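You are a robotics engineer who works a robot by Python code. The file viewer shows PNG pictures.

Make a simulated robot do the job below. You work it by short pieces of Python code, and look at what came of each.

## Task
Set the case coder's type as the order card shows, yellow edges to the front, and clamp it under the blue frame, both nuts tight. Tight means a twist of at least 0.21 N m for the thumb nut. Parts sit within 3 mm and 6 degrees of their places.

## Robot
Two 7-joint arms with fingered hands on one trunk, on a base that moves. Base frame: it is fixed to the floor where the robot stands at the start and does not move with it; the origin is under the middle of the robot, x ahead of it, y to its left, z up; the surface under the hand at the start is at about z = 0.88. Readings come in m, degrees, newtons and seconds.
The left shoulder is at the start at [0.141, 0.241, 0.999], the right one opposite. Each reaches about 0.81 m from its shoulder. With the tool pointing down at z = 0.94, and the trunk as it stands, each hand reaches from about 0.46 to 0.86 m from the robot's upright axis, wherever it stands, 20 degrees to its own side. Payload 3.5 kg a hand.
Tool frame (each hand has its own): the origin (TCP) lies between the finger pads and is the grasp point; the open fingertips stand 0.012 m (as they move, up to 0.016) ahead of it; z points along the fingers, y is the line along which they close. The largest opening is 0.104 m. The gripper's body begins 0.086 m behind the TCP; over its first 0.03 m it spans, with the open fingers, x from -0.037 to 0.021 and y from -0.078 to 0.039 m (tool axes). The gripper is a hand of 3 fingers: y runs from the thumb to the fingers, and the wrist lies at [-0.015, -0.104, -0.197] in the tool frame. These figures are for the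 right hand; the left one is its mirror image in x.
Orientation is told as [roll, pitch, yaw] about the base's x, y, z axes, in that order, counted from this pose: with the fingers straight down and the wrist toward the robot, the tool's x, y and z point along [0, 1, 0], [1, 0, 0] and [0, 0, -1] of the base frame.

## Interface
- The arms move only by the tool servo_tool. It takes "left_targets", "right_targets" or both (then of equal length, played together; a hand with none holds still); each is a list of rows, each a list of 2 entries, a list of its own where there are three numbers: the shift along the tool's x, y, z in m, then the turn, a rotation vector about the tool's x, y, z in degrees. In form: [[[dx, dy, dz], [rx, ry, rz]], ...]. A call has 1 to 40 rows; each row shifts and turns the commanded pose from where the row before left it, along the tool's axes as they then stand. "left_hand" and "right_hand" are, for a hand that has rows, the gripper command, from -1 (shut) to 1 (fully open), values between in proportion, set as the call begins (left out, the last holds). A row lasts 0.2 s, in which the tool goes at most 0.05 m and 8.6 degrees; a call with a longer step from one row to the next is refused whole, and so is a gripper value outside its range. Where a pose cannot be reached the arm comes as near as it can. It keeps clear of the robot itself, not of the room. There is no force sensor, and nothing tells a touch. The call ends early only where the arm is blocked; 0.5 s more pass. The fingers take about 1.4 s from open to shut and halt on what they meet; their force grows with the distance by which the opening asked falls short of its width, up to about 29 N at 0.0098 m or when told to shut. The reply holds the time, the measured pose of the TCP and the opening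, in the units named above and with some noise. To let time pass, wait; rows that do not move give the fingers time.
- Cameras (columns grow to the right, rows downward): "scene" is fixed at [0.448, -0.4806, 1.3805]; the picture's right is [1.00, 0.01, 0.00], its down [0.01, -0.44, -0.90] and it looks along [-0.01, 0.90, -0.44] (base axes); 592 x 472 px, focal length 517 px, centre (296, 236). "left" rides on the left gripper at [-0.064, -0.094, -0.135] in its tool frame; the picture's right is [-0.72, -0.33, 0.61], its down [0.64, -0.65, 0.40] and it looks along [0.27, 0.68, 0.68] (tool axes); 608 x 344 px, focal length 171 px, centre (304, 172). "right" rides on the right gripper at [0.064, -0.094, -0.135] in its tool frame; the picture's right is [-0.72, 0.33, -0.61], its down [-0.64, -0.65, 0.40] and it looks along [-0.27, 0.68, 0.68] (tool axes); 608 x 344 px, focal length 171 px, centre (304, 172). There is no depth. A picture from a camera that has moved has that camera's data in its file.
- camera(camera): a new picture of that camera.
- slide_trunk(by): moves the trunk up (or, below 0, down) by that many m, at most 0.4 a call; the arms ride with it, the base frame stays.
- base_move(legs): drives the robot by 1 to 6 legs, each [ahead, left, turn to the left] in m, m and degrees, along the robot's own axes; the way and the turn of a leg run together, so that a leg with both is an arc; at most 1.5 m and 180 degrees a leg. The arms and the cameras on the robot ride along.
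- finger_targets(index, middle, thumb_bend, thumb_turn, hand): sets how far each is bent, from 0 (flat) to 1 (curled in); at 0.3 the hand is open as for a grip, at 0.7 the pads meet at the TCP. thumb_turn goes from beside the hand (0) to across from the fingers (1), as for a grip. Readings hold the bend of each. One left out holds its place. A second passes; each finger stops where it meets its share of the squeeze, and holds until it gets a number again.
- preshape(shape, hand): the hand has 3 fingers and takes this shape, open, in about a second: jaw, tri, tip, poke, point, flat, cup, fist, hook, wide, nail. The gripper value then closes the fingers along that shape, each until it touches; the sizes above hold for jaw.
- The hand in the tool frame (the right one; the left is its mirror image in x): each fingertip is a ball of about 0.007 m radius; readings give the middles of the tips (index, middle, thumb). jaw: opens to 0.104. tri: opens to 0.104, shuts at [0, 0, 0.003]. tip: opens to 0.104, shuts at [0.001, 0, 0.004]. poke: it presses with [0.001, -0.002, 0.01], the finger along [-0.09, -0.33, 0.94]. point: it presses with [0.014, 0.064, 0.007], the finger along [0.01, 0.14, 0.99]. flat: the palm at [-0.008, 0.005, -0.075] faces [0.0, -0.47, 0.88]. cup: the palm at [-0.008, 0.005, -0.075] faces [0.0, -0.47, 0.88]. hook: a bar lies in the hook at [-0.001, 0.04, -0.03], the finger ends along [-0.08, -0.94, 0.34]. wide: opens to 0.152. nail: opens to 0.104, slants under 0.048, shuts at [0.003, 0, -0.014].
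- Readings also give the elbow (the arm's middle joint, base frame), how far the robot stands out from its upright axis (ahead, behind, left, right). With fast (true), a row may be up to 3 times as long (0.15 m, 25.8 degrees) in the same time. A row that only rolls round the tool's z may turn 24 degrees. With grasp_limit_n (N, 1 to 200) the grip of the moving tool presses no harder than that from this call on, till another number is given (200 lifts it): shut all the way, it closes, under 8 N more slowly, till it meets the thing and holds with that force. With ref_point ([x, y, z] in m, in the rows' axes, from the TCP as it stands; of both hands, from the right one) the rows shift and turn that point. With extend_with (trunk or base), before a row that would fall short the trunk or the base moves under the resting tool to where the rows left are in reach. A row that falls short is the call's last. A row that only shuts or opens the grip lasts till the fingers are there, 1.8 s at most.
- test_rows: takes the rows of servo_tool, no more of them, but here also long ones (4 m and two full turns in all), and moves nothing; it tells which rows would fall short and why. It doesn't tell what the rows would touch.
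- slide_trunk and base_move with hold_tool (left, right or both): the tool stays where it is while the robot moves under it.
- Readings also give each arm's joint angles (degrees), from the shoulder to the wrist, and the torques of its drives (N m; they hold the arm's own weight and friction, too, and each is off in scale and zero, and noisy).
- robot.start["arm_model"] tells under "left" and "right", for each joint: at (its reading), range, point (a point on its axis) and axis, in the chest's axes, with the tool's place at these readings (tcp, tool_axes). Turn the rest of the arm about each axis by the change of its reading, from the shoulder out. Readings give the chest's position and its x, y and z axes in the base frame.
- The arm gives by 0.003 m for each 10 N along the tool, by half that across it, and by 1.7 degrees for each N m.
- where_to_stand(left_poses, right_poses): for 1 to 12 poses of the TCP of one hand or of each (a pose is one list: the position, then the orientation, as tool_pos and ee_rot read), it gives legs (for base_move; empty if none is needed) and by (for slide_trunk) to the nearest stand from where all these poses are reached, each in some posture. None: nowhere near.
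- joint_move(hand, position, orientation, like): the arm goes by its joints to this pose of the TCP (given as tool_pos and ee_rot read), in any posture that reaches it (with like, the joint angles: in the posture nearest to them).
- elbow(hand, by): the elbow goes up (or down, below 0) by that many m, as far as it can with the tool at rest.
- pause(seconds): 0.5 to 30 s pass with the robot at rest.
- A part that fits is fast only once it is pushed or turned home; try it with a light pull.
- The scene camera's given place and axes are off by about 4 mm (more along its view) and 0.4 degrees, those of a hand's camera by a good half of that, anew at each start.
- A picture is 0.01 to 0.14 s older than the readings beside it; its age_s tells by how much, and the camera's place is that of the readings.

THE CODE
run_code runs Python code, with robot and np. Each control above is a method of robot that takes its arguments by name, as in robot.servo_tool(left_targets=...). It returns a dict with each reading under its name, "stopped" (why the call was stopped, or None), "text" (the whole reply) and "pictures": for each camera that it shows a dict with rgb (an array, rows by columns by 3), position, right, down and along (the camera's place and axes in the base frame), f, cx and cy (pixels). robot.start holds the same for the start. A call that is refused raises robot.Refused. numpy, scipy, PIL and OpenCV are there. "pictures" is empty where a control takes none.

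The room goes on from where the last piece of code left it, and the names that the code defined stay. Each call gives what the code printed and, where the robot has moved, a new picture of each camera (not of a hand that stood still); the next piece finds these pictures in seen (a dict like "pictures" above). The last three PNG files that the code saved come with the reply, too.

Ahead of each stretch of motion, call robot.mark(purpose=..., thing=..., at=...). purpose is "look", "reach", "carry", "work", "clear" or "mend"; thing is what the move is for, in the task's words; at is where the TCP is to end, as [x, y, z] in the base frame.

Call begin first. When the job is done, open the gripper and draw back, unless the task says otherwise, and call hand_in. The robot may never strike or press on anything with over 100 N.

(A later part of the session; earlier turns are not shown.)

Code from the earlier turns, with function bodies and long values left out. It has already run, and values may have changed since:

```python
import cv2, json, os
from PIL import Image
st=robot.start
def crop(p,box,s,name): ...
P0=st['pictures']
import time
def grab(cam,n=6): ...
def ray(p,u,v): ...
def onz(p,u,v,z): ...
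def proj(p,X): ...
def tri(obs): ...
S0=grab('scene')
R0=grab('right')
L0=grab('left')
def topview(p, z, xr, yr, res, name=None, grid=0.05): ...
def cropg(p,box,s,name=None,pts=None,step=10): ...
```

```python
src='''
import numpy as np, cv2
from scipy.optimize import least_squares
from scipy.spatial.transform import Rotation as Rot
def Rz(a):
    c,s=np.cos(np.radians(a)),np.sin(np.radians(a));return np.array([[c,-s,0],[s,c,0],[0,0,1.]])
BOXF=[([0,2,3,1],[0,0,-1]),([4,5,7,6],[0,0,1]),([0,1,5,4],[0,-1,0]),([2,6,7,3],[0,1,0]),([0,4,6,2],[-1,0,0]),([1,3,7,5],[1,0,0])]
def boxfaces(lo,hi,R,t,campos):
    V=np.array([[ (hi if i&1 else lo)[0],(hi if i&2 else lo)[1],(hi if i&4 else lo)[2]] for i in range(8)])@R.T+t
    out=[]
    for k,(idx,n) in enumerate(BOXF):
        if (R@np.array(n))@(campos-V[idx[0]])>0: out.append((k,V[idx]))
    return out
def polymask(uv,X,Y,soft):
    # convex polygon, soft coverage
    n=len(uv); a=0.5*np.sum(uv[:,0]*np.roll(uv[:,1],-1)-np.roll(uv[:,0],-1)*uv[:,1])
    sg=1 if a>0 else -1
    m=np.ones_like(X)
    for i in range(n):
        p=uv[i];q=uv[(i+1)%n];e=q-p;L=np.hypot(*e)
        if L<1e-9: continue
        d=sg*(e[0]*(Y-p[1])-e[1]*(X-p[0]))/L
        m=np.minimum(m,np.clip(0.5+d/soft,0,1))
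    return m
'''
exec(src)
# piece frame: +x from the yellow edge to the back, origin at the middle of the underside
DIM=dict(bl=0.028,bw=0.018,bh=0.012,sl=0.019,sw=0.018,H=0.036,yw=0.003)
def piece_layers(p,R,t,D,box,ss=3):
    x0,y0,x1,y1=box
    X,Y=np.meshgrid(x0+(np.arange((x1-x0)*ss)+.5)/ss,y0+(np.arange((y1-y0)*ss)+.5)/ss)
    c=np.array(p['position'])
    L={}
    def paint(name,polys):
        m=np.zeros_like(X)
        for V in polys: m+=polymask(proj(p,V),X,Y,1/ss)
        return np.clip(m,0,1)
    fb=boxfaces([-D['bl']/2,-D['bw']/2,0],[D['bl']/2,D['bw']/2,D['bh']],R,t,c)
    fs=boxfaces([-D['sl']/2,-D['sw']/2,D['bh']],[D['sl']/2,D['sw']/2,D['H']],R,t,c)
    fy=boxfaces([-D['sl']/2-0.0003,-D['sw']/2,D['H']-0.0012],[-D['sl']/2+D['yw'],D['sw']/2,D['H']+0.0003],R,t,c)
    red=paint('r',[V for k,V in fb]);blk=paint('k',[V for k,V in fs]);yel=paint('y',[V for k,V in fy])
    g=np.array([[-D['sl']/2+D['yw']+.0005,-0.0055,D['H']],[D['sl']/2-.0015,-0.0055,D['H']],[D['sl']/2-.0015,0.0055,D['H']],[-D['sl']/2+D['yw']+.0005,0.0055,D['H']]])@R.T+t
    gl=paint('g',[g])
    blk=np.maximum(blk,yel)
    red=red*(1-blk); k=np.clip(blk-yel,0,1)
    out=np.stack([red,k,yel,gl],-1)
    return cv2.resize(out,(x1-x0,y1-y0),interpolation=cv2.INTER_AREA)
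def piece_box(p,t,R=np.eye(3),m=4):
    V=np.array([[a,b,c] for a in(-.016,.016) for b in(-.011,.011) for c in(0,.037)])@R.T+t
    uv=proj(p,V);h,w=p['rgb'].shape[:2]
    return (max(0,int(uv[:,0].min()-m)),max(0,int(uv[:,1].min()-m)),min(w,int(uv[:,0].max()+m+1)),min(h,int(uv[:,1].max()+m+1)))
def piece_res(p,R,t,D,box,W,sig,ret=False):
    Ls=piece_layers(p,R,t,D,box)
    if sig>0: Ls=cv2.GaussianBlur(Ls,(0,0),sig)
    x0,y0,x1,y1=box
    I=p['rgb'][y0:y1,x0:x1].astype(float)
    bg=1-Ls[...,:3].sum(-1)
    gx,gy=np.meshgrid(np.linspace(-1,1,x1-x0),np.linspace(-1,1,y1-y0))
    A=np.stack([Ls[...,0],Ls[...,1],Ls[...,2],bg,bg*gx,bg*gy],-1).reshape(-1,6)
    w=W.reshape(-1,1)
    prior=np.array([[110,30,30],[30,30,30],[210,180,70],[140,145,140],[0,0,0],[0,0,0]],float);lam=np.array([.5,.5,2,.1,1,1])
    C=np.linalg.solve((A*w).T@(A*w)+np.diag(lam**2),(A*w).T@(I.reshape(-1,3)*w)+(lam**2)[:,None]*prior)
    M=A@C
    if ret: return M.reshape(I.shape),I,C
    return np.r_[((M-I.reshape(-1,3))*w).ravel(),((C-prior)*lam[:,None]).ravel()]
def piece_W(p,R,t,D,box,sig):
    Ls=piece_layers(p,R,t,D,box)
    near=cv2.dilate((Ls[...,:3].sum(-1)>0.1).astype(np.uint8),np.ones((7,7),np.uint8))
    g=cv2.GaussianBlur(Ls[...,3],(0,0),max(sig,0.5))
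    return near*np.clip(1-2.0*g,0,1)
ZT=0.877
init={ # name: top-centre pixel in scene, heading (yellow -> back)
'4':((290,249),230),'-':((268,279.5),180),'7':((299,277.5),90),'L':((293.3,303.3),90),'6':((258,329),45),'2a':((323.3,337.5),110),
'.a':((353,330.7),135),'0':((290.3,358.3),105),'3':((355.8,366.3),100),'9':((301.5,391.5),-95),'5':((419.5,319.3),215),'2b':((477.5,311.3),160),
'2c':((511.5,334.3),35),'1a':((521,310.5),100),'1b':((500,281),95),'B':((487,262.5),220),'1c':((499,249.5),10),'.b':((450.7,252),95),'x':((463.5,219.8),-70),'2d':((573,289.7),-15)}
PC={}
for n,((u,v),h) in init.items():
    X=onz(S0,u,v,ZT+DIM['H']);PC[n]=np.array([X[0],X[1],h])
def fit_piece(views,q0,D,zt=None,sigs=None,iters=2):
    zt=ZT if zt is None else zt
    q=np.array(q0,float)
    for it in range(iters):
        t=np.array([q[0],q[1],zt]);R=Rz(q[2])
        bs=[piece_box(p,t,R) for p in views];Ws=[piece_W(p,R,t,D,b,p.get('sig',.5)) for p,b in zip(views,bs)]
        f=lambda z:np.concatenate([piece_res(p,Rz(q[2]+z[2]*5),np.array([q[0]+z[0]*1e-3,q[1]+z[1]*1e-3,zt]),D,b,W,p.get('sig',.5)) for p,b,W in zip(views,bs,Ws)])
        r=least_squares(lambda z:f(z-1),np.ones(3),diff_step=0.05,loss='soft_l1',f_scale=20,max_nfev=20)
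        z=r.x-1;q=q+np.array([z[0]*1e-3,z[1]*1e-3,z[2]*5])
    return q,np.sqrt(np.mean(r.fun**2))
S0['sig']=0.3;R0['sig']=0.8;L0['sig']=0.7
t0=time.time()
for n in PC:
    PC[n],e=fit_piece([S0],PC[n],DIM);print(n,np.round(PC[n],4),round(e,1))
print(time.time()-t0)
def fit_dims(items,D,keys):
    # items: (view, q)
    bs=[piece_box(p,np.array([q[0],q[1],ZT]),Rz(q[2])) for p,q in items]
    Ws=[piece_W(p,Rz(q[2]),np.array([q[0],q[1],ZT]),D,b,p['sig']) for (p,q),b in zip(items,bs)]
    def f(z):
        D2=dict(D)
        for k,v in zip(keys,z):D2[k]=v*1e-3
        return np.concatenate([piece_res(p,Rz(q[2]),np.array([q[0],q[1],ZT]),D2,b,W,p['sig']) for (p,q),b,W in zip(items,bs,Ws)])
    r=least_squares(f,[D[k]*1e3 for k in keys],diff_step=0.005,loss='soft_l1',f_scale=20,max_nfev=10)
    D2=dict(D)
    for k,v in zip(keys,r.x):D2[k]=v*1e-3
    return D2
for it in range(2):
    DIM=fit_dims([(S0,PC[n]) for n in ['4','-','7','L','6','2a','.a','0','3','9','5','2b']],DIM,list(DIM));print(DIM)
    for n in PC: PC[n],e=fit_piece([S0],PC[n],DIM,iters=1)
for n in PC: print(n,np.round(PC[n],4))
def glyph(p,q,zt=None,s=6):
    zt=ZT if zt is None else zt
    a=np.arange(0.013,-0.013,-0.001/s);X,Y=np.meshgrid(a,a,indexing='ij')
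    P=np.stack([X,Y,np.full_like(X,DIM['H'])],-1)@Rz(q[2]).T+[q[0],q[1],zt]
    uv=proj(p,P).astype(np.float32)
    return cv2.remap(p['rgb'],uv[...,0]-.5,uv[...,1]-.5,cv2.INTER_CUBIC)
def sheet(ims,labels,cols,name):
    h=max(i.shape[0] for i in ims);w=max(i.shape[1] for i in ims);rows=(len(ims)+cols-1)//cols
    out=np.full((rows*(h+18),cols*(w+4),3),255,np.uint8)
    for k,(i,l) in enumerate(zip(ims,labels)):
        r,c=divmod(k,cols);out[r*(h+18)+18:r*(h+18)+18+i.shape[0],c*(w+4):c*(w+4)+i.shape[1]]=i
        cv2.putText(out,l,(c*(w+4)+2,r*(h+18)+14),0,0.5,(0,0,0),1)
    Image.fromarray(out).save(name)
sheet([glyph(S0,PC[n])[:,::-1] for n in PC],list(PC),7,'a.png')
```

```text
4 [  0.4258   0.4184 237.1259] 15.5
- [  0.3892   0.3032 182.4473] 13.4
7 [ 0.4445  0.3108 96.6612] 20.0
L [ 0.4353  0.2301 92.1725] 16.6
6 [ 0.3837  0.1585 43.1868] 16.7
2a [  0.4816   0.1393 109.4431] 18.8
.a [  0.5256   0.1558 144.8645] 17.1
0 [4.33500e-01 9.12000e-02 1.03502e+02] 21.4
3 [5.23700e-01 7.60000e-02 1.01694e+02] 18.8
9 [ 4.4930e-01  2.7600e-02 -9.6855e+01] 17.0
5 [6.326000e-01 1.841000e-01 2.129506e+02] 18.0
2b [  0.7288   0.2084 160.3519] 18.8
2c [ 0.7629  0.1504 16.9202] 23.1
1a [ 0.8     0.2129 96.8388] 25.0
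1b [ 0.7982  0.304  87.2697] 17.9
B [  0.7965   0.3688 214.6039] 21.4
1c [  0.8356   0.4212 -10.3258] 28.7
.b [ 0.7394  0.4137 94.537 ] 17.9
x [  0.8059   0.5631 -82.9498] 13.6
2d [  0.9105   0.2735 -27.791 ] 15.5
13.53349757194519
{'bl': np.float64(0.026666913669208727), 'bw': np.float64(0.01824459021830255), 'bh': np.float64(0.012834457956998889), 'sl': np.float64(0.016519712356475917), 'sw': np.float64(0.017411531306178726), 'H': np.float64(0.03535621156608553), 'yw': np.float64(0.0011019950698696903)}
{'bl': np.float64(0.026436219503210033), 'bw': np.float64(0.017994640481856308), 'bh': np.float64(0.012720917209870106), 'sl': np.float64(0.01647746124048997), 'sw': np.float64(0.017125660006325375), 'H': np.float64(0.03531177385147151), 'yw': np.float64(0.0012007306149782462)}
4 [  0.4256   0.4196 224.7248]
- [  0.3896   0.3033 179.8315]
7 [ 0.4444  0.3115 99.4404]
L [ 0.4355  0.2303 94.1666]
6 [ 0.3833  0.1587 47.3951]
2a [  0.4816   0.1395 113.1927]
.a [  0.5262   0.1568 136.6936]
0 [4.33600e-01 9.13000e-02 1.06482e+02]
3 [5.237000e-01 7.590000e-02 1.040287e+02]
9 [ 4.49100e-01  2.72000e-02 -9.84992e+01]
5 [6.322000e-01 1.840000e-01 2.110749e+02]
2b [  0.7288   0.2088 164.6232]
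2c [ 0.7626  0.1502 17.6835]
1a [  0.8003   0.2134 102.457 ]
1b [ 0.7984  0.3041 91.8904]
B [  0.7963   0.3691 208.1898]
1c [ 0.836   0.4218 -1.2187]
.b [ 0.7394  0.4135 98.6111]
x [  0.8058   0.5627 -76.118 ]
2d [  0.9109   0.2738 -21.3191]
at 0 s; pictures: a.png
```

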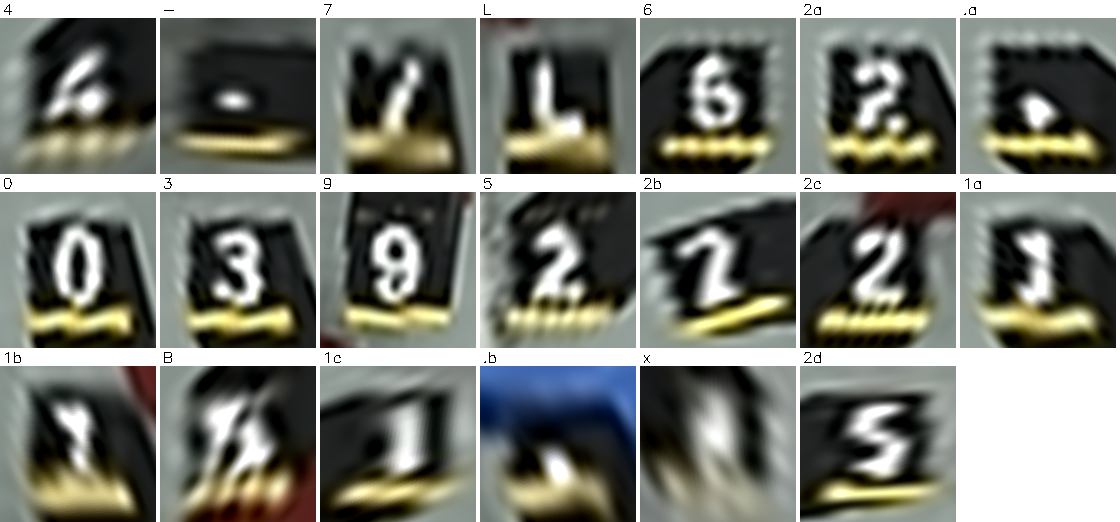

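```python
np.set_printoptions(suppress=True,precision=4,linewidth=160)
PC['2e']=PC.pop('5');PC['5']=PC.pop('2d')
L0=grab('left',24);L0['sig']=.7
cropg(L0,(300,205,445,344),8,'a.png')
# card rectified
TR=tri([(S0,474,158.3),(R0,224,51),(L0,291.7,60.5)])[0]
BR=onz(S0,380,326.5,ZT);BL=onz(S0,279.7,228,ZT)
print(BR,BL,np.degrees(np.arctan2(*(BL-BR)[[1,0]]))-90,np.linalg.norm(BL-BR),np.linalg.norm(TR-BR))
srcp=np.float32([[342,108],[474,158.3],[380,326.5],[279.7,228]])-.5
Wd=1250;Hd=int(Wd*np.linalg.norm(TR-BR)/np.linalg.norm(BL-BR))
Hm=cv2.getPerspectiveTransform(srcp,np.float32([[0,0],[Wd,0],[Wd,Hd],[0,Hd]]))
Image.fromarray(cv2.warpPerspective(S0['rgb'],Hm,(Wd,Hd),flags=cv2.INTER_CUBIC)).save('b.png')
cropg(S0,(0,200,260,472),4,'c.png',step=20)
for nm,(u,v) in dict(foot=(471,300),corner=(220,464),fr=(467.5,248),e1=(592,343),e2=(160,300),b1=(592,299),b2=(480,236)).items(): print(nm,onz(S0,u,v,ZT))
```

```text
[0.5771 0.2159 0.877 ] [0.3981 0.593  0.877 ] 25.397889350970672 0.41744876304617257 0.3052860969632096
foot [0.7488 0.2967 0.877 ]
corner [ 0.3544 -0.056   0.877 ]
fr [0.8001 0.4978 0.877 ]
e1 [0.9018 0.1765 0.877 ]
e2 [0.1981 0.2902 0.877 ]
b1 [0.9647 0.3024 0.877 ]
b2 [0.8444 0.5563 0.877 ]
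at 0 s; pictures: a.png, b.png, c.png
```

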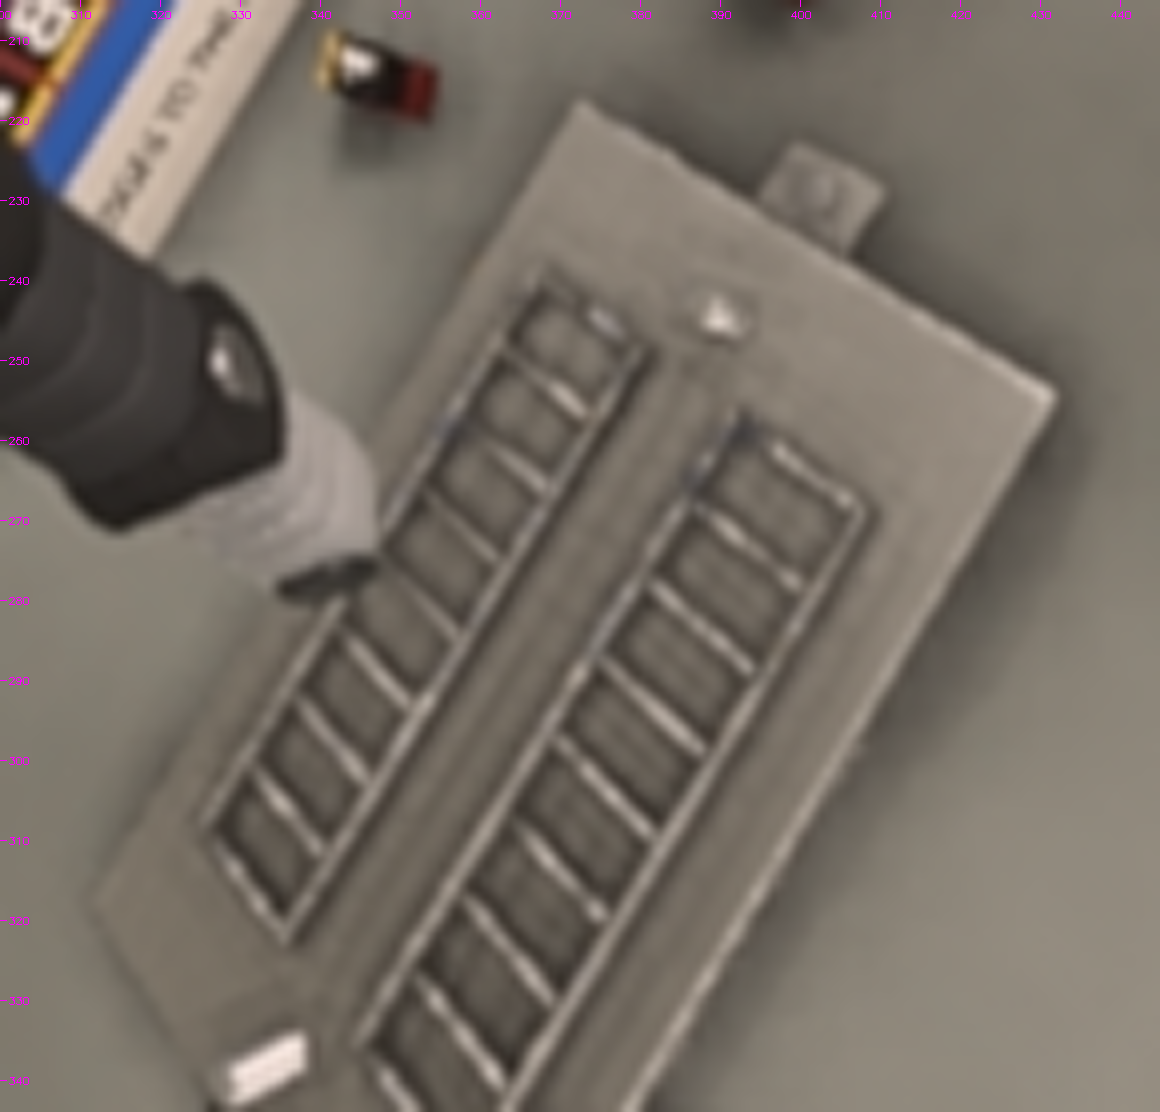

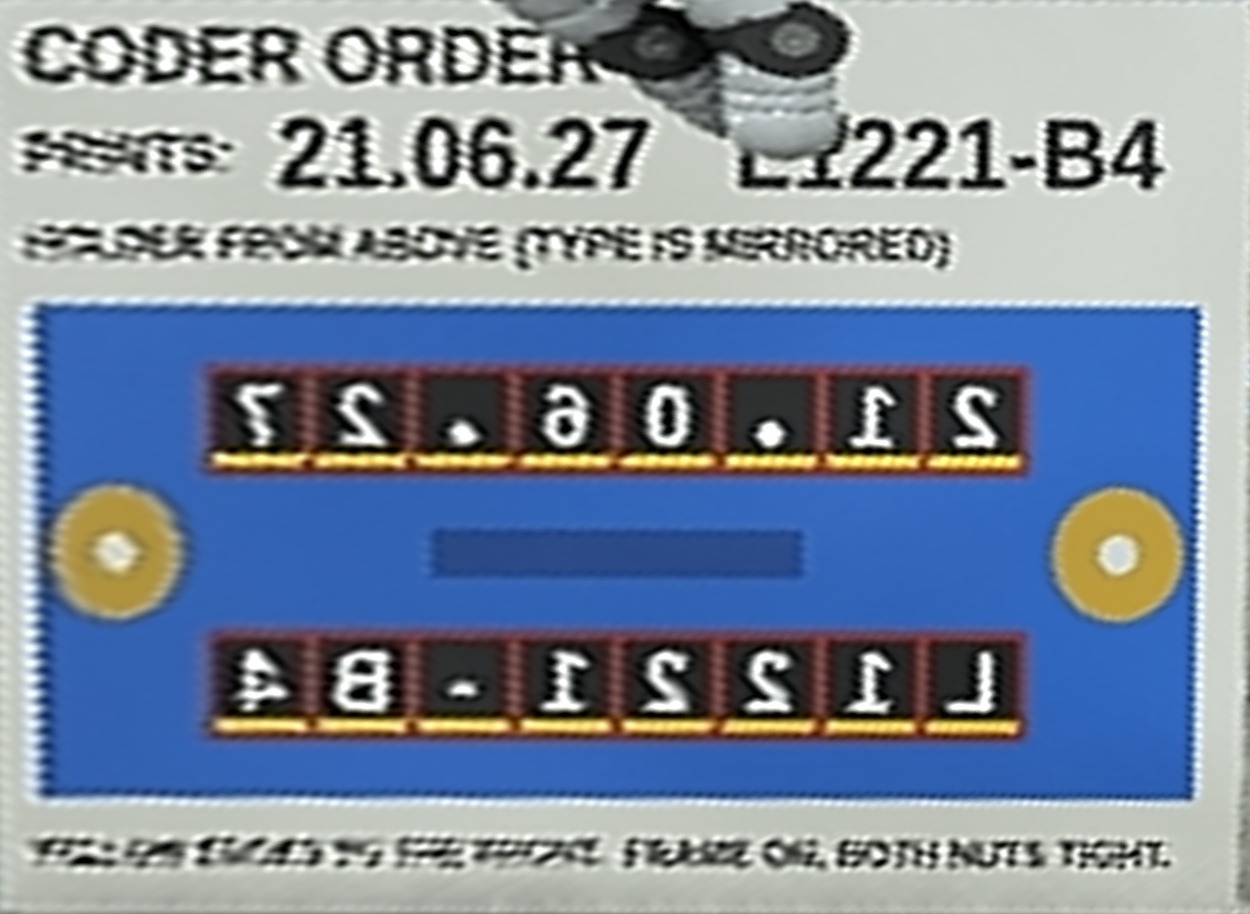

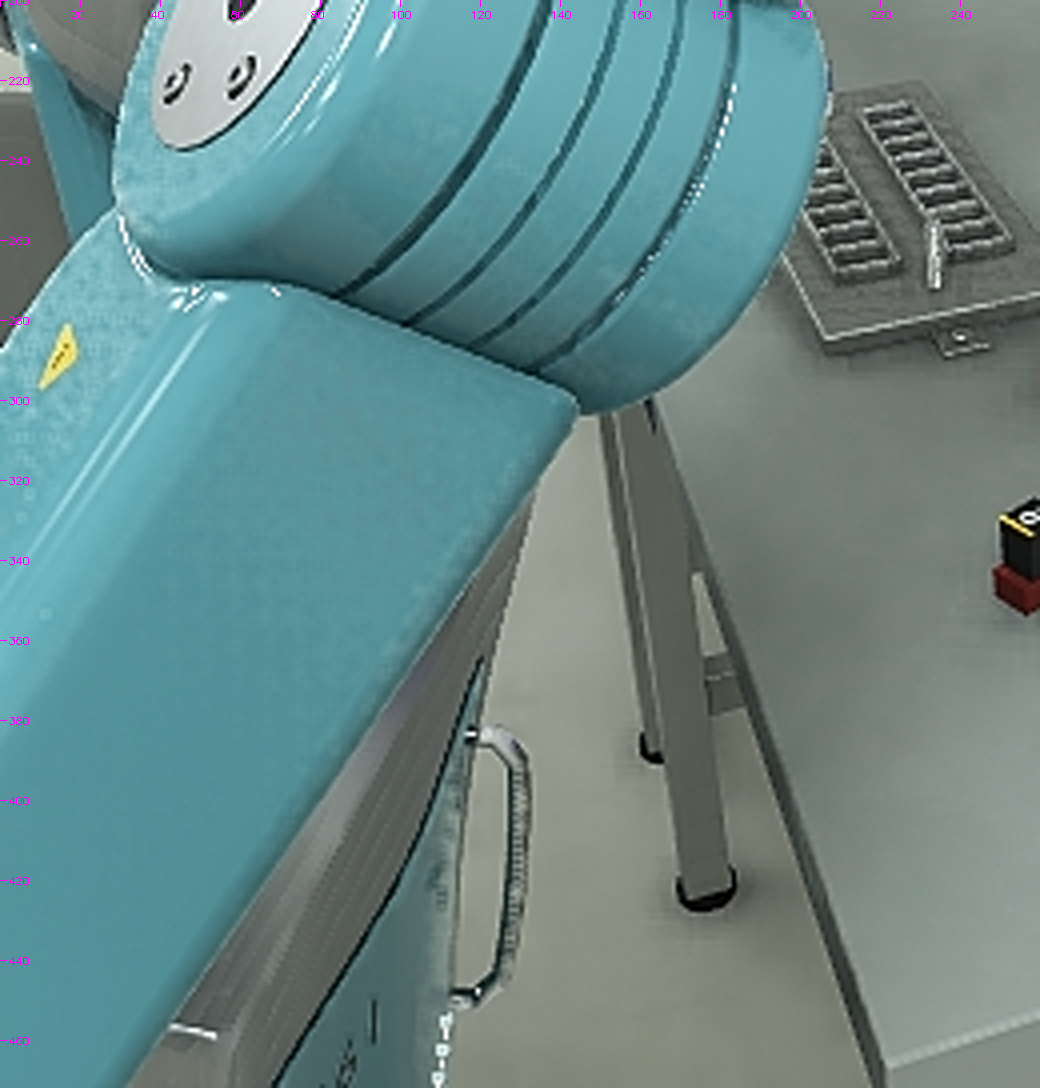

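```python
for nm,o in dict(cFR=[(S0,206.5,284.7),(L0,432,254.3)],cBR=[(S0,269,271.3),(L0,372.7,217.5)],cBL=[(S0,230,220),(L0,311.3,318)],
   studtop=[(S0,233.3,254.5),(L0,389.5,244.3)],pFR1=[(S0,209,268.3),(L0,408,268.3)],pFR2=[(S0,225,264.7),(L0,393,257.5)],pBR2=[(S0,253,260),(L0,368,240)],pBL2=[(S0,226.5,225.3),(L0,326,308)],pBL1=[(S0,215,227.5),(L0,336,321.5)]).items():
    print(nm,tri(o))
TY=24.2
def T2B(u,v): return (Rz(TY)@[u,v,0])[:2]
def B2T(x,y): return (Rz(-TY)@[x,y,0])[:2]
for n,q in PC.items(): print(n,B2T(*q[:2]),round((q[2]-TY+180)%360-180))
for nm,X in dict(TR=TR,BR=BR,BL=BL,foot=[0.7488,0.2967],corner=[0.3544,-0.056],fr=[0.8001,0.4978],b1=[0.9647,0.3024],b2=[0.8444,0.5563],nut1=[0.5823,0.1139],nut2=onz(S0,522,286.5,ZT+.011)).items(): print(nm,B2T(X[0],X[1]))
def tview(p,z,ur,vr,res,name=None,grid=0.05):
    us=np.arange(ur[1],ur[0],-res);vs=np.arange(vr[1],vr[0],-res)
    U,V=np.meshgrid(us,vs,indexing='ij')
    P=np.stack([U,V,np.full_like(U,z)],-1)@Rz(TY).T
    uv=proj(p,P).astype(np.float32)
    im=cv2.remap(p['rgb'],uv[...,0]-0.5,uv[...,1]-0.5,cv2.INTER_CUBIC)
    im[((P-p['position'])@p['along'])<=0]=0
    if grid:
        for x in np.arange(np.ceil(ur[0]/grid)*grid,ur[1],grid):
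            r=int(round((ur[1]-x)/res));cv2.line(im,(0,r),(12,r),(255,0,255),1);cv2.putText(im,'%.3f'%x,(14,r+4),0,0.4,(255,0,255),1)
            for y in np.arange(np.ceil(vr[0]/grid)*grid,vr[1],grid):
                c=int(round((vr[1]-y)/res));cv2.drawMarker(im,(c,r),(0,255,255),0,5,1)
        for y in np.arange(np.ceil(vr[0]/grid)*grid,vr[1],grid):
            c=int(round((vr[1]-y)/res));cv2.putText(im,'%.3f'%y,(c-18,12),0,0.4,(255,0,255),1)
    if name: Image.fromarray(im).save(name)
    return im
tview(L0,0.889,(0.36,0.54),(0.16,0.50),0.00025,'a.png',0.02)
tview(S0,0.889,(0.36,0.54),(0.16,0.50),0.00025,'b.png',0.02)
```

```text
cFR (array([0.2734, 0.3342, 0.8823]), [array([-0.13,  0.03]), array([-0.17, -0.12])])
cBR (array([0.3865, 0.3824, 0.884 ]), [array([ 0.23, -0.11]), array([0.17, 0.13])])
cBL (array([0.2787, 0.6395, 0.8759]), [array([ 0.32, -0.13]), array([0.24, 0.3 ])])
studtop (array([0.317 , 0.3821, 0.9191]), [array([-1.21,  0.42]), array([-1.16, -0.96])])
pFR1 (array([0.2712, 0.3837, 0.889 ]), [array([ 0.27, -0.06]), array([0.24, 0.22])])
pFR2 (array([0.299 , 0.3958, 0.8899]), [array([-0.46,  0.15]), array([-0.45, -0.4 ])])
pBR2 (array([0.3515, 0.4206, 0.887 ]), [array([-0.29,  0.13]), array([-0.25, -0.22])])
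pBL2 (array([0.2793, 0.5837, 0.8881]), [array([ 0.67, -0.26]), array([0.53, 0.65])])
pBL1 (array([0.2529, 0.5729, 0.8867]), [array([-0.11,  0.04]), array([-0.1 , -0.16])])
4 [0.5602 0.2082] -159
- [0.4797 0.1169] 156
7 [0.533  0.1019] 75
L [0.4916 0.0316] 70
6 [ 0.4147 -0.0124] 23
2a [ 0.4964 -0.0702] 89
.a [ 0.5442 -0.0727] 112
0 [ 0.4329 -0.0944] 82
3 [ 0.5088 -0.1454] 80
9 [ 0.4208 -0.1593] -123
2b [ 0.7504 -0.1083] 140
2c [ 0.7571 -0.1755] -7
1a [ 0.8175 -0.1334] 78
1b [ 0.8529 -0.0499] 68
B [0.8776 0.0102] -176
1c [0.9354 0.042 ] -25
.b [0.8439 0.074 ] 74
x [0.9657 0.1829] -100
2e [ 0.6521 -0.0914] -173
5 [ 0.9431 -0.1236] -46
TR [ 0.7628 -0.0345]
BR [ 0.6149 -0.0397]
BL [0.6062 0.3777]
foot [ 0.8046 -0.0363]
corner [ 0.3003 -0.1964]
fr [0.9338 0.1261]
b1 [ 1.0039 -0.1196]
b2 [0.9982 0.1613]
nut1 [ 0.5778 -0.1348]
nut2 [ 0.9064 -0.0507]
at 0 s; pictures: a.png, b.png
```

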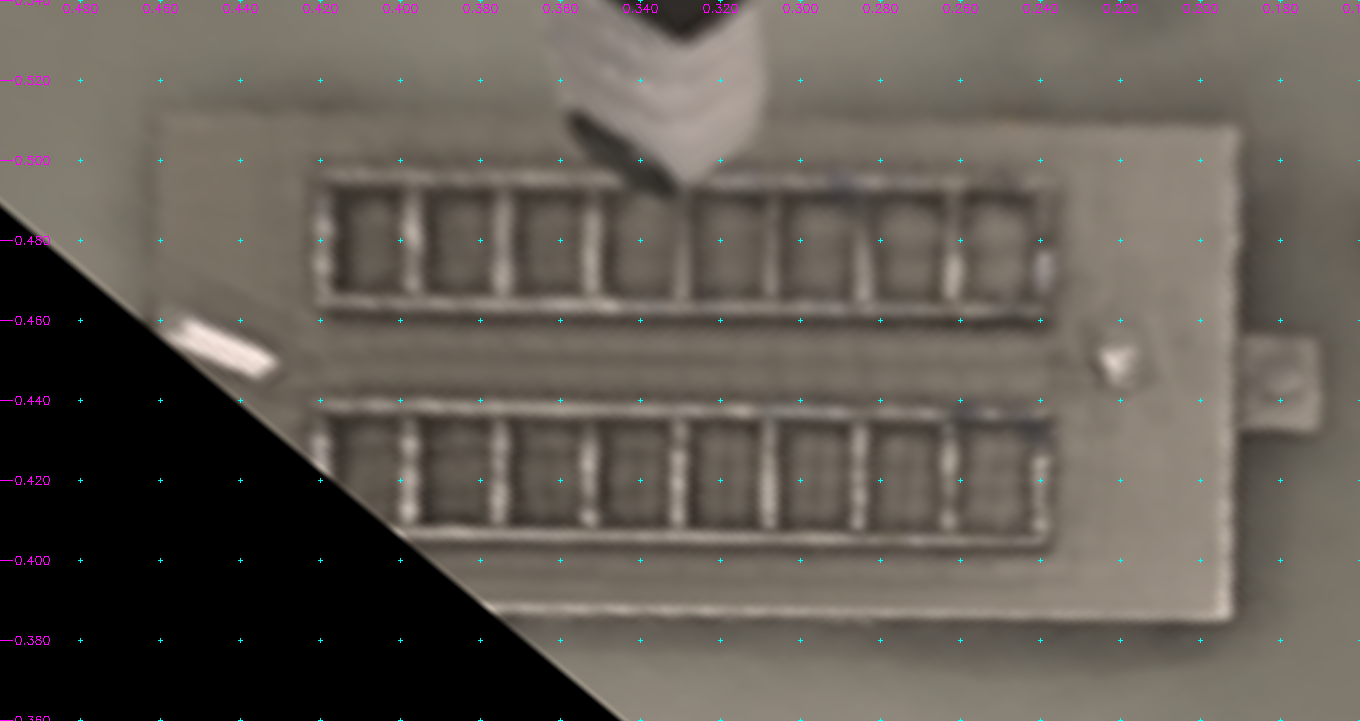

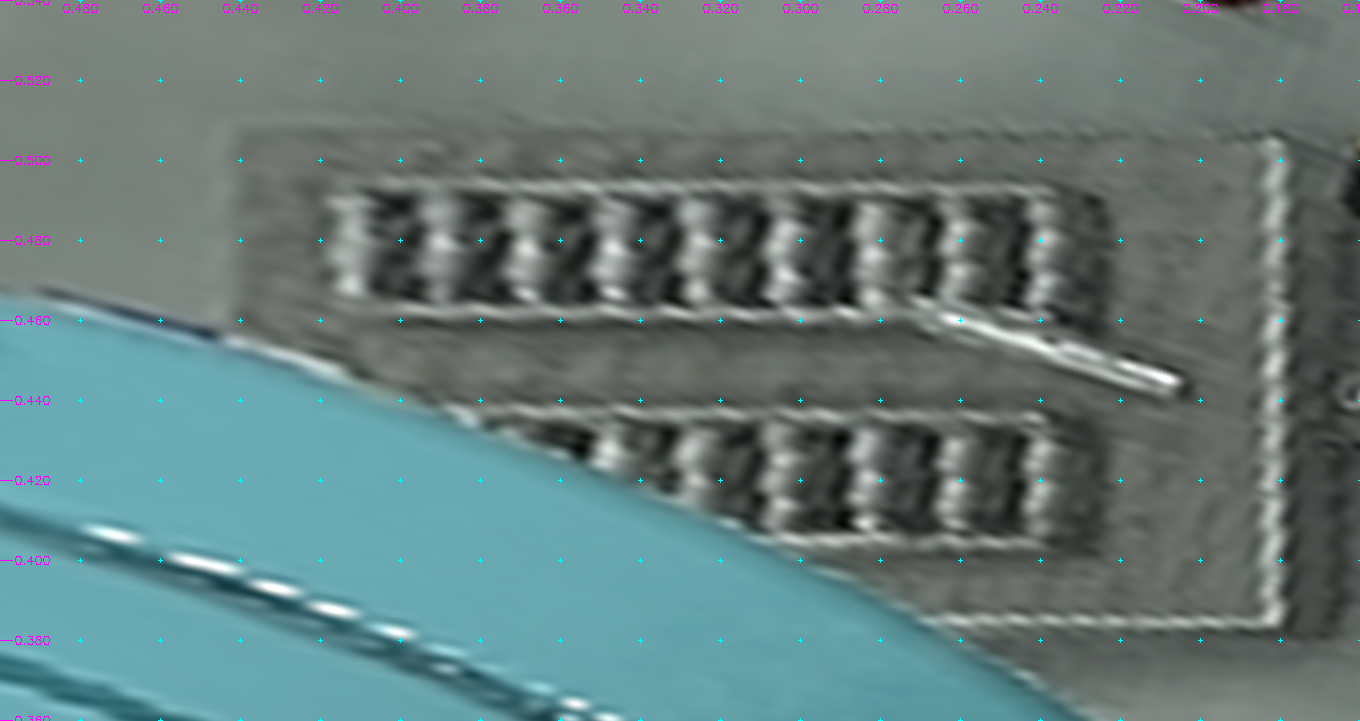

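```python
for nm,(u,v) in dict(leg=(177,425),leg2=(163,389)).items(): X=onz(S0,u,v,0);print(nm,X,B2T(*X[:2]))
print('strut',B2T(*onz(S0,437,279.5,ZT+.002)[:2]),B2T(*onz(S0,400,289,ZT+.002)[:2]))
def pose_t(u,v,z,yaw): 
    x,y=T2B(u,v);return [float(x),float(y),z,0,0,float((yaw+TY+180)%360-180)]
def wts(**k):
    try:
        r=robot.where_to_stand(**k);print(r['text'])
        return r
    except robot.Refused as e: print('refused',e)
wts(right_poses=[pose_t(0.935,0.042,0.90,-25)])
wts(right_poses=[pose_t(0.878,0.01,0.90,4)])
wts(right_poses=[pose_t(0.98,0.0,0.90,90)])
wts(right_poses=[pose_t(0.98,0.0,0.90,180)])
wts(left_poses=[pose_t(0.87,0.26,0.90,180)])
wts(left_poses=[pose_t(0.87,0.26,0.90,0)])
wts(left_poses=[pose_t(0.48,0.33,0.91,180),pose_t(0.48,0.33,0.91,0)])
wts(right_poses=[pose_t(0.48,0.33,0.91,180),pose_t(0.48,0.33,0.91,0)])
wts(right_poses=[pose_t(0.6,0.0,1.5,0)])
wts(right_poses=[pose_t(0.9,0.0,1.9,0)])
```

```text
leg [0.0183 0.8442 0.    ] [0.3628 0.7625]
leg2 [-0.0736  1.021   0.    ] [0.3514 0.9615]
strut [0.7912 0.0429] [0.7081 0.0422]
legs: [[0.075, 0.3, 0.0], [0.0, 0.0, 60.0]]
by: 0.2
legs: [[0.075, 0.15, 0.0], [0.0, 0.0, 60.0]]
by: 0.2
legs: None
by: None
legs: None
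by: None
legs: [[0.075, 0.3, 0.0], [0.0, 0.0, -60.0]]
by: 0.2
legs: [[0.075, 0.225, 0.0]]
by: 0.2
legs: []
by: 0.0
legs: [[-0.075, 0.15, 0.0], [0.0, 0.0, 60.0]]
by: 0.0
legs: [[0.075, 0.15, 0.0]]
by: 0.6
legs: None
by: None
at 0 s; pictures: scene
```

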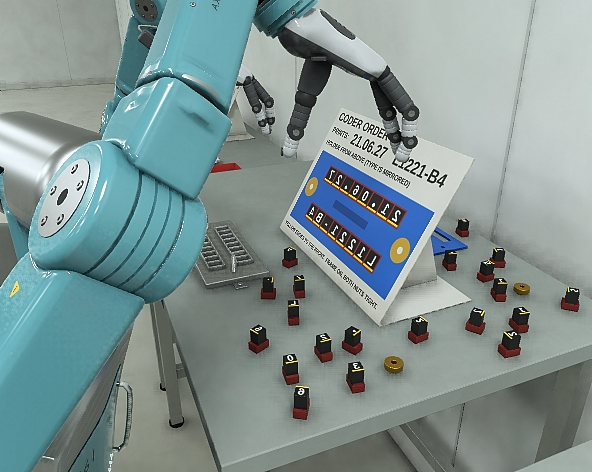

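```python
AM=st['arm_model']
R_REF=np.array([[0,1,0],[1,0,0],[0,0,-1.]]).T
def rpy2R(e): return Rot.from_euler('xyz',e,degrees=True).as_matrix()@R_REF
def R2rpy(R): return Rot.from_matrix(R@R_REF.T).as_euler('xyz',degrees=True)
def rodr(a,th):
    K=np.array([[0,-a[2],a[1]],[a[2],0,-a[0]],[-a[1],a[0],0]]);return np.eye(3)+np.sin(th)*K+(1-np.cos(th))*K@K
def fk(h,q):
    m=AM[h];R=np.eye(3);t=np.zeros(3);P=[];A=[]
    for i in range(7):
        a=np.array(m['axis'][i]);a=a/np.linalg.norm(a);p=np.array(m['point'][i])
        P.append(R@p+t);A.append(R@a)
        Ri=rodr(a,np.radians(q[i]-m['at'][i]));t=R@(p-Ri@p)+t;R=R@Ri
    return R@np.array(m['tcp'])+t,R@np.array(m['tool_axes']).T,np.array(P),np.array(A)
for h in ['left','right']:
    p,R,P,A=fk(h,np.zeros(7));print(h,p,'\n',R,'\n',P,'\n',A)
def test(h,pos,R,cur=None):
    cur=cur or st
    p0=np.array(cur[h+'_tool_pos']);R0_=rpy2R(cur[h+'_ee_rot'])
    row=[[float(x) for x in R0_.T@(np.array(pos)-p0)],[float(x) for x in np.degrees(Rot.from_matrix(R0_.T@R).as_rotvec())]]
    return robot.test_rows(**{h+'_targets':[row]})
for z in [0.9,1.1,1.3]:
  for x in [0.70,0.8,0.85,0.9]:
    r=test('left',[x,0.24,z],rpy2R([0,0,0]));print(z,x,r['text'])
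```

```text
left [-0.0156  0.2255 -0.8005] 
 [[-0.0001  0.7985 -0.6019]
 [ 1.      0.0001  0.0001]
 [ 0.0002 -0.6019 -0.7985]] 
 [[ 0.02    0.1735  0.    ]
 [ 0.02    0.2405  0.    ]
 [ 0.02    0.2405 -0.0905]
 [ 0.0487  0.2406 -0.3016]
 [ 0.0199  0.2405 -0.3907]
 [ 0.0198  0.2405 -0.5801]
 [ 0.0198  0.2405 -0.635 ]] 
 [[ 0.     -1.      0.    ]
 [ 1.      0.     -0.    ]
 [ 0.     -0.0001  1.    ]
 [ 0.     -1.     -0.0001]
 [ 0.0001 -0.0001  1.    ]
 [ 0.0001 -1.     -0.0002]
 [ 0.0002 -0.0002  1.    ]]
right [-0.0155 -0.2253 -0.8004] 
 [[-0.      0.7987 -0.6018]
 [ 1.      0.0001  0.0001]
 [ 0.0001 -0.6018 -0.7987]] 
 [[ 0.02   -0.1735  0.    ]
 [ 0.02   -0.2405  0.    ]
 [ 0.02   -0.2405 -0.0905]
 [ 0.0487 -0.2405 -0.3016]
 [ 0.0199 -0.2405 -0.3907]
 [ 0.0198 -0.2404 -0.58  ]
 [ 0.0198 -0.2404 -0.6349]] 
 [[ 0.     -1.      0.    ]
 [-1.      0.      0.    ]
 [-0.      0.0001 -1.    ]
 [-0.0001 -1.     -0.0001]
 [-0.0001  0.0001 -1.    ]
 [ 0.     -1.     -0.0001]
 [ 0.      0.0002 -1.    ]]
0.9 0.7 every row is in reach
left fingertips at the last pose, as now bent (base frame): [[0.759, 0.234, 0.897], [0.76, 0.251, 0.896], [0.642, 0.24, 0.898]]
0.9 0.8 left hand would fall short: row 1 (row 1: joint 2 at its end (1 is at the shoulder); short by 0.056 m and 0.0 degrees; another posture of the arm reaches the last pose; with extend_with the robot looks for a place from which the rows are in reach)
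left fingertips at the last pose, as now bent (base frame): [[0.859, 0.234, 0.897], [0.86, 0.251, 0.896], [0.742, 0.24, 0.898]]
0.9 0.85 left hand would fall short: row 1 (row 1: joint 2 at its end (1 is at the shoulder); short by 0.112 m and 0.0 degrees; no clear posture reaches the last pose from here; it does with the base 0.1 m ahead and 0.0 to the left; it does with the tool turned by [0.0, -30.0, 0.0] degrees about the base axes; with extend_with the robot looks for a place from which the rows are in reach)
left fingertips at the last pose, as now bent (base frame): [[0.909, 0.234, 0.897], [0.91, 0.251, 0.896], [0.792, 0.24, 0.898]]
0.9 0.9 left hand would fall short: row 1 (row 1: joint 2 at its end (1 is at the shoulder); short by 0.169 m and 0.0 degrees; no clear posture reaches the last pose from here; it does with the base 0.2 m ahead and 0.0 to the left; with extend_with the robot looks for a place from which the rows are in reach)
left fingertips at the last pose, as now bent (base frame): [[0.959, 0.234, 0.897], [0.96, 0.251, 0.896], [0.842, 0.24, 0.898]]
1.1 0.7 left hand would fall short: row 1 (row 1: joint 2 at its end (1 is at the shoulder); short by 0.031 m and 0.0 degrees; another posture of the arm reaches the last pose; with extend_with the robot looks for a place from which the rows are in reach)
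left fingertips at the last pose, as now bent (base frame): [[0.759, 0.234, 1.097], [0.76, 0.251, 1.096], [0.642, 0.24, 1.098]]
1.1 0.8 left hand would fall short: row 1 (row 1: joint 2 at its end (1 is at the shoulder); short by 0.133 m and 0.0 degrees; no clear posture reaches the last pose from here; it does with the base 0.1 m ahead and 0.0 to the left and the trunk moved by 0.15; it does with the tool turned by [0.0, -30.0, 0.0] degrees about the base axes; with extend_with the robot looks for a place from which the rows are in reach)
left fingertips at the last pose, as now bent (base frame): [[0.859, 0.234, 1.097], [0.86, 0.251, 1.096], [0.742, 0.24, 1.098]]
1.1 0.85 left hand would fall short: row 1 (row 1: joint 2 at its end (1 is at the shoulder); short by 0.182 m and 0.0 degrees; no clear posture reaches the last pose from here; it does with the base 0.2 m ahead and 0.0 to the left; with extend_with the robot looks for a place from which the rows are in reach)
left fingertips at the last pose, as now bent (base frame): [[0.909, 0.234, 1.097], [0.91, 0.251, 1.096], [0.792, 0.24, 1.098]]
1.1 0.9 left hand would fall short: row 1 (row 1: joint 2 at its end (1 is at the shoulder); short by 0.233 m and 0.0 degrees; no clear posture reaches the last pose from here; it does with the base 0.2 m ahead and 0.0 to the left and the trunk moved by 0.15; with extend_with the robot looks for a place from which the rows are in reach)
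left fingertips at the last pose, as now bent (base frame): [[0.959, 0.234, 1.097], [0.96, 0.251, 1.096], [0.842, 0.24, 1.098]]
1.3 0.7 left hand would fall short: row 1 (row 1: joint 2 at its end (1 is at the shoulder); short by 0.17 m and 0.0 degrees; the last pose is in reach with the trunk moved by 0.35 m; with extend_with the robot looks for a place from which the rows are in reach)
left fingertips at the last pose, as now bent (base frame): [[0.759, 0.234, 1.297], [0.76, 0.251, 1.296], [0.642, 0.24, 1.298]]
1.3 0.8 left hand would fall short: row 1 (row 1: joint 2 at its end (1 is at the shoulder); short by 0.251 m and 0.0 degrees; no clear posture reaches the last pose from here; it does with the base 0.2 m ahead and 0.0 to the left and the trunk moved by 0.15; with extend_with the robot looks for a place from which the rows are in reach)
left fingertips at the last pose, as now bent (base frame): [[0.859, 0.234, 1.297], [0.86, 0.251, 1.296], [0.742, 0.24, 1.298]]
1.3 0.85 left hand would fall short: row 1 (row 1: joint 2 at its end (1 is at the shoulder); short by 0.29 m and 0.0 degrees; no clear posture reaches the last pose from here; it does with the base 0.2 m ahead and 0.0 to the left and the trunk moved by 0.3; with extend_with the robot looks for a place from which the rows are in reach)
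left fingertips at the last pose, as now bent (base frame): [[0.909, 0.234, 1.297], [0.91, 0.251, 1.296], [0.792, 0.24, 1.298]]
1.3 0.9 left hand would fall short: row 1 (row 1: joint 2 at its end (1 is at the shoulder); short by 0.334 m and 0.0 degrees; no clear posture reaches the last pose from here; it does with the base 0.3 m ahead and 0.0 to the left and the trunk moved by 0.15; with extend_with the robot looks for a place from which the rows are in reach)
left fingertips at the last pose, as now bent (base frame): [[0.959, 0.234, 1.297], [0.96, 0.251, 1.296], [0.842, 0.24, 1.298]]
at 0 s; pictures: scene
```

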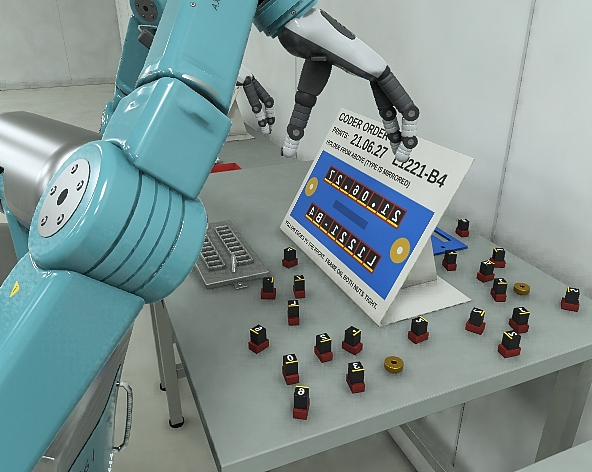

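```python
for z in [0.7,0.8,0.85,0.9,0.95,1.0,1.1,1.2,1.3]:
    lo,hi=0.6,1.0;txt=''
    for i in range(6):
        x=(lo+hi)/2
        t=test('left',[x,0.225,z],rpy2R([0,0,0]))['text']
        if 'no clear posture' in t: hi=x
        else: lo=x;txt=t
    print(z,round(lo,3),txt.split('\n')[0][-200:])
```

```text
0.7 0.875 s end (1 is at the shoulder); short by 0.143 m and 0.0 degrees; the last pose is in reach with the trunk moved by -0.1 m; with extend_with the robot looks for a place from which the rows are in reach)
0.8 0.863 s end (1 is at the shoulder); short by 0.123 m and 0.0 degrees; the last pose is in reach with the trunk moved by -0.1 m; with extend_with the robot looks for a place from which the rows are in reach)
0.85 0.856 s end (1 is at the shoulder); short by 0.118 m and 0.0 degrees; the last pose is in reach with the trunk moved by -0.1 m; with extend_with the robot looks for a place from which the rows are in reach)
0.9 0.838 s end (1 is at the shoulder); short by 0.105 m and 0.0 degrees; the last pose is in reach with the trunk moved by -0.1 m; with extend_with the robot looks for a place from which the rows are in reach)
0.95 0.819 s end (1 is at the shoulder); short by 0.098 m and 0.0 degrees; the last pose is in reach with the trunk moved by -0.1 m; with extend_with the robot looks for a place from which the rows are in reach)
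1.0 0.794  2 at its end (1 is at the shoulder); short by 0.088 m and 0.0 degrees; another posture of the arm reaches the last pose; with extend_with the robot looks for a place from which the rows are in reach)
1.1 0.75 s end (1 is at the shoulder); short by 0.089 m and 0.0 degrees; the last pose is in reach with the trunk moved by 0.05 m; with extend_with the robot looks for a place from which the rows are in reach)
1.2 0.719 ts end (1 is at the shoulder); short by 0.121 m and 0.0 degrees; the last pose is in reach with the trunk moved by 0.2 m; with extend_with the robot looks for a place from which the rows are in reach)
1.3 0.706 ts end (1 is at the shoulder); short by 0.179 m and 0.0 degrees; the last pose is in reach with the trunk moved by 0.4 m; with extend_with the robot looks for a place from which the rows are in reach)
at 0 s; pictures: scene
```

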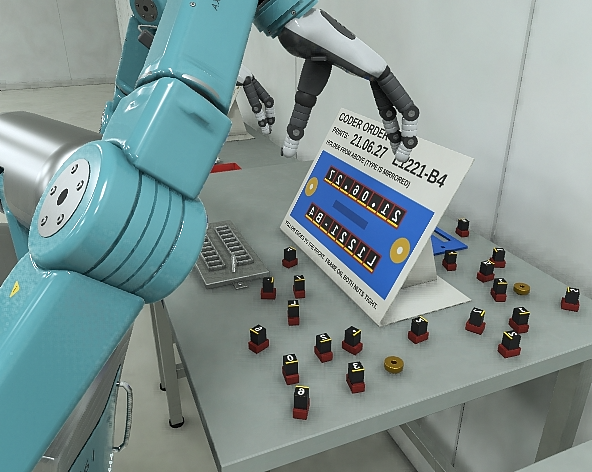

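```python
kin='''
def _ax(k,a):
    a=np.asarray(a,float);c,s=np.cos(a),np.sin(a);o=np.ones_like(a);z=np.zeros_like(a)
    M={'x':[o,z,z,z,c,-s,z,s,c],'y':[c,z,s,z,o,z,-s,z,c],'z':[c,-s,z,s,c,z,z,z,o]}[k]
    return np.stack(M,-1).reshape(a.shape+(3,3))
RT0=np.array([[0,0.7986,-0.6018],[1,0,0],[0,-0.6018,-0.7986]])
LIM=np.array(AM['left']['range'])
def SG(h): return 1. if h=='left' else -1.
def wrist_t(h): return np.array([0.015*SG(h),-0.1042,-0.1972])
E0=np.array([0.0287,0,-0.3016]);F0=np.array([-0.0288,0,-0.2785])
_q4=np.radians(np.linspace(11.4,144,600));_d=np.linalg.norm(E0+_ax('y',-_q4)@F0,axis=-1)
def wrap(a): return (a+180)%360-180
def ik_all(h,chest,pos,R,sw=None):
    """all postures; chest=(c,Rc). returns q (n,7), elbow (n,3), shoulder, wrist"""
    c,Rc=chest;s=SG(h)
    S=c+Rc@[0.02,0.2405*s,0];W=pos+R@wrist_t(h)
    w=Rc.T@(W-S);d=np.linalg.norm(w)
    if d>_d[0] or d<_d[-1]: return None
    q4=np.interp(-d,-_d,_q4);R4=_ax('y',-q4);w0=E0+R4@F0
    n=w/d;n0=w0/d;b0=np.array([0,1.,0]);a0=np.cross(b0,n0)
    e1=np.cross(n,[0,0,1.]);e1/=np.linalg.norm(e1);e2=np.cross(n,e1)
    if sw is None: sw=np.radians(np.arange(0,360,5.))
    b=np.cos(sw)[:,None]*e1+np.sin(sw)[:,None]*e2;a=np.cross(b,n)
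    Rs=np.stack([a,b,np.broadcast_to(n,a.shape)],-1)@np.stack([a0,b0,n0],-1).T
    # Rs=Ry(A)Rx(B)Rz(C)
    B=np.arcsin(np.clip(-Rs[:,1,2],-1,1));A=np.arctan2(Rs[:,0,2],Rs[:,2,2]);C=np.arctan2(Rs[:,1,0],Rs[:,1,1])
    Rw=np.swapaxes(Rs@R4,1,2)@(Rc.T@R@RT0.T)
    b_=np.arccos(np.clip(Rw[:,2,2],-1,1));a_=np.arctan2(Rw[:,1,2],Rw[:,0,2]);c_=np.arctan2(Rw[:,2,1],-Rw[:,2,0])
    Q=[]
    for (A1,B1,C1) in [(A,B,C),(A+np.pi,np.pi-B,C+np.pi)]:
        for (a1,b1,c1) in [(a_,b_,c_),(a_+np.pi,-b_,c_+np.pi)]:
            Q.append(wrap(np.degrees(np.stack([-A1,s*B1,s*C1,np.full_like(A,q4),s*a1,-b1,s*c1],-1))))
    Q=np.concatenate(Q);E=np.tile(S+(Rs@E0)@Rc.T,(4,1))
    mg=np.minimum(Q-LIM[:,0],LIM[:,1]-Q).min(1)
    return Q,E,S,W,mg
def chest_of(u,v,hd,by):
    th=np.interp(by,[-0.1,0,0.05,0.2,0.35,0.7],[28,19.86,16.5,7,0,0])
    Rb=Rz(TY+hd);x,y=T2B(u,v)
    return np.array([x,y,1.0065+by])+Rb@[0.362*np.sin(np.radians(th)),0,0],Rb@_ax('y',np.radians(th))
def rect_d(P,o,e1,e2,l1,l2):
    D=P-o;a=np.clip(D@e1,0,l1);b=np.clip(D@e2,0,l2)
    return np.linalg.norm(D-a[...,None]*e1-b[...,None]*e2,axis=-1)
def mkrect(o,a,b):
    o,a,b=map(np.array,(o,a,b));e1=a-o;e2=b-o;return o,e1/np.linalg.norm(e1),e2/np.linalg.norm(e2),np.linalg.norm(e1),np.linalg.norm(e2)
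RECTS=[mkrect([0.612,-0.04,0.877],[0.612,0.38,0.877],[0.763,-0.04,1.145]),mkrect([0.615,0.042,0.877],[0.615,0.30,0.877],[0.79,0.042,0.877])]
WALL=1.01
def env_d(P):
    Pt=P@Rz(TY)
    d=np.minimum(WALL-Pt[...,0],rect_d(Pt,*RECTS[0]))
    for r in RECTS[2:]: d=np.minimum(d,rect_d(Pt,*r))
    return d
def hand_pts(h,open_=0.04):
    s=-SG(h);w=wrist_t(h);ax=np.array([0,0.6018,0.7986]);o=open_/2+.007
    L=[(w,0.047),(w+0.05*ax,0.042),(w+0.09*ax,0.04),(w+0.13*ax,0.032),(np.array([0.064*s,-0.094,-0.135])+0.012*np.array([0.27*s,-.68,-.68]),0.033),
       ([0,0.02,-0.075],0.026),([0,o+0.018,-0.04],0.02),([0,o,0],0.014),([0,-0.04,-0.075],0.02),([0,-o-0.015,-0.04],0.014),([0,-o,0],0.008)]
    return np.array([l[0] for l in L],float),np.array([l[1] for l in L])
def hand_clear(h,pos,R):
    P,r=hand_pts(h);return (env_d(pos+P@R.T)-r).min()
def arm_clear(E,S,W):
    t=np.linspace(0,1,9)[None,:,None]
    up=S+(E[:,None]-S)*t;fo=E[:,None]+(W-E[:,None])*t
    rf=np.linspace(0.055,0.045,9)
    d=np.minimum((env_d(up)-0.06).min(1),(env_d(fo)-rf).min(1))
    return np.minimum(d,E[:,2]-0.06-0.92)
def Rtool(yaw_t,tilt=0): return rpy2R([0,0,yaw_t+TY])@_ax('y',np.radians(tilt))
def best_post(h,chest,pos,R,mgmin=6):
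    r=ik_all(h,chest,pos,R)
    if r is None: return -1,None,None
    Q,E,S,W,mg=r;ok=(mg>mgmin)&(Q[:,3]>20)
    if not ok.any(): return -1,None,None
    c=arm_clear(E[ok],S,W);i=np.argmax(np.minimum(c,0.08)+0.0003*mg[ok])
    return c[i],Q[ok][i],E[ok][i]
'''
exec(kin)
ch0=(np.array(st['chest position']),np.array(st['chest axes']).T)
for h in ['left','right']:
    Q,E,S,W,mg=ik_all(h,ch0,np.array(st[h+'_tool_pos']),rpy2R(st[h+'_ee_rot']),np.radians(np.arange(0,360,.5)))
    i=np.argmin(np.abs(Q-st[h+'_joint angles']).sum(1));print(Q[i],st[h+'_joint angles'],E[i],st[h+'_elbow'])
print('strut top',tri([(S0,431,238)]+[(dict(position=np.array([*T2B(0.7,0.042),0.5]),along=np.array([0,0,1.]),right=np.array([1.,0,0]),down=np.array([0,1.,0]),f=100,cx=0,cy=0),0,0)]))
d=ray(S0,431,238)@Rz(TY);o=S0['position']@Rz(TY);print(o+d*(0.042-o[1])/d[1])
```

```text
[  44.2021  113.2705   43.1525  103.3877  120.8411 -110.5841   30.5328] [44.0, 113.7, 43.0, 103.1, 120.9, -110.3, 30.4] [0.1044 0.5095 1.1333] [0.104, 0.5097, 1.1351]
[ 159.1189  -12.0664  -63.0383   42.3584   79.8789 -115.233    54.96  ] [159.4, -12.4, -62.9, 41.3, 79.6, -115.2, 54.3] [ 0.321  -0.1527  1.2276] [0.32, -0.1503, 1.228]
strut top (array([0.6449, 0.3187, 0.9913]), [array([-14.69,  -1.78]), array([ 4.82, -1.34])])
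[0.7639 0.042  0.972 ]
at 0 s; pictures: none, as the robot has not moved
```

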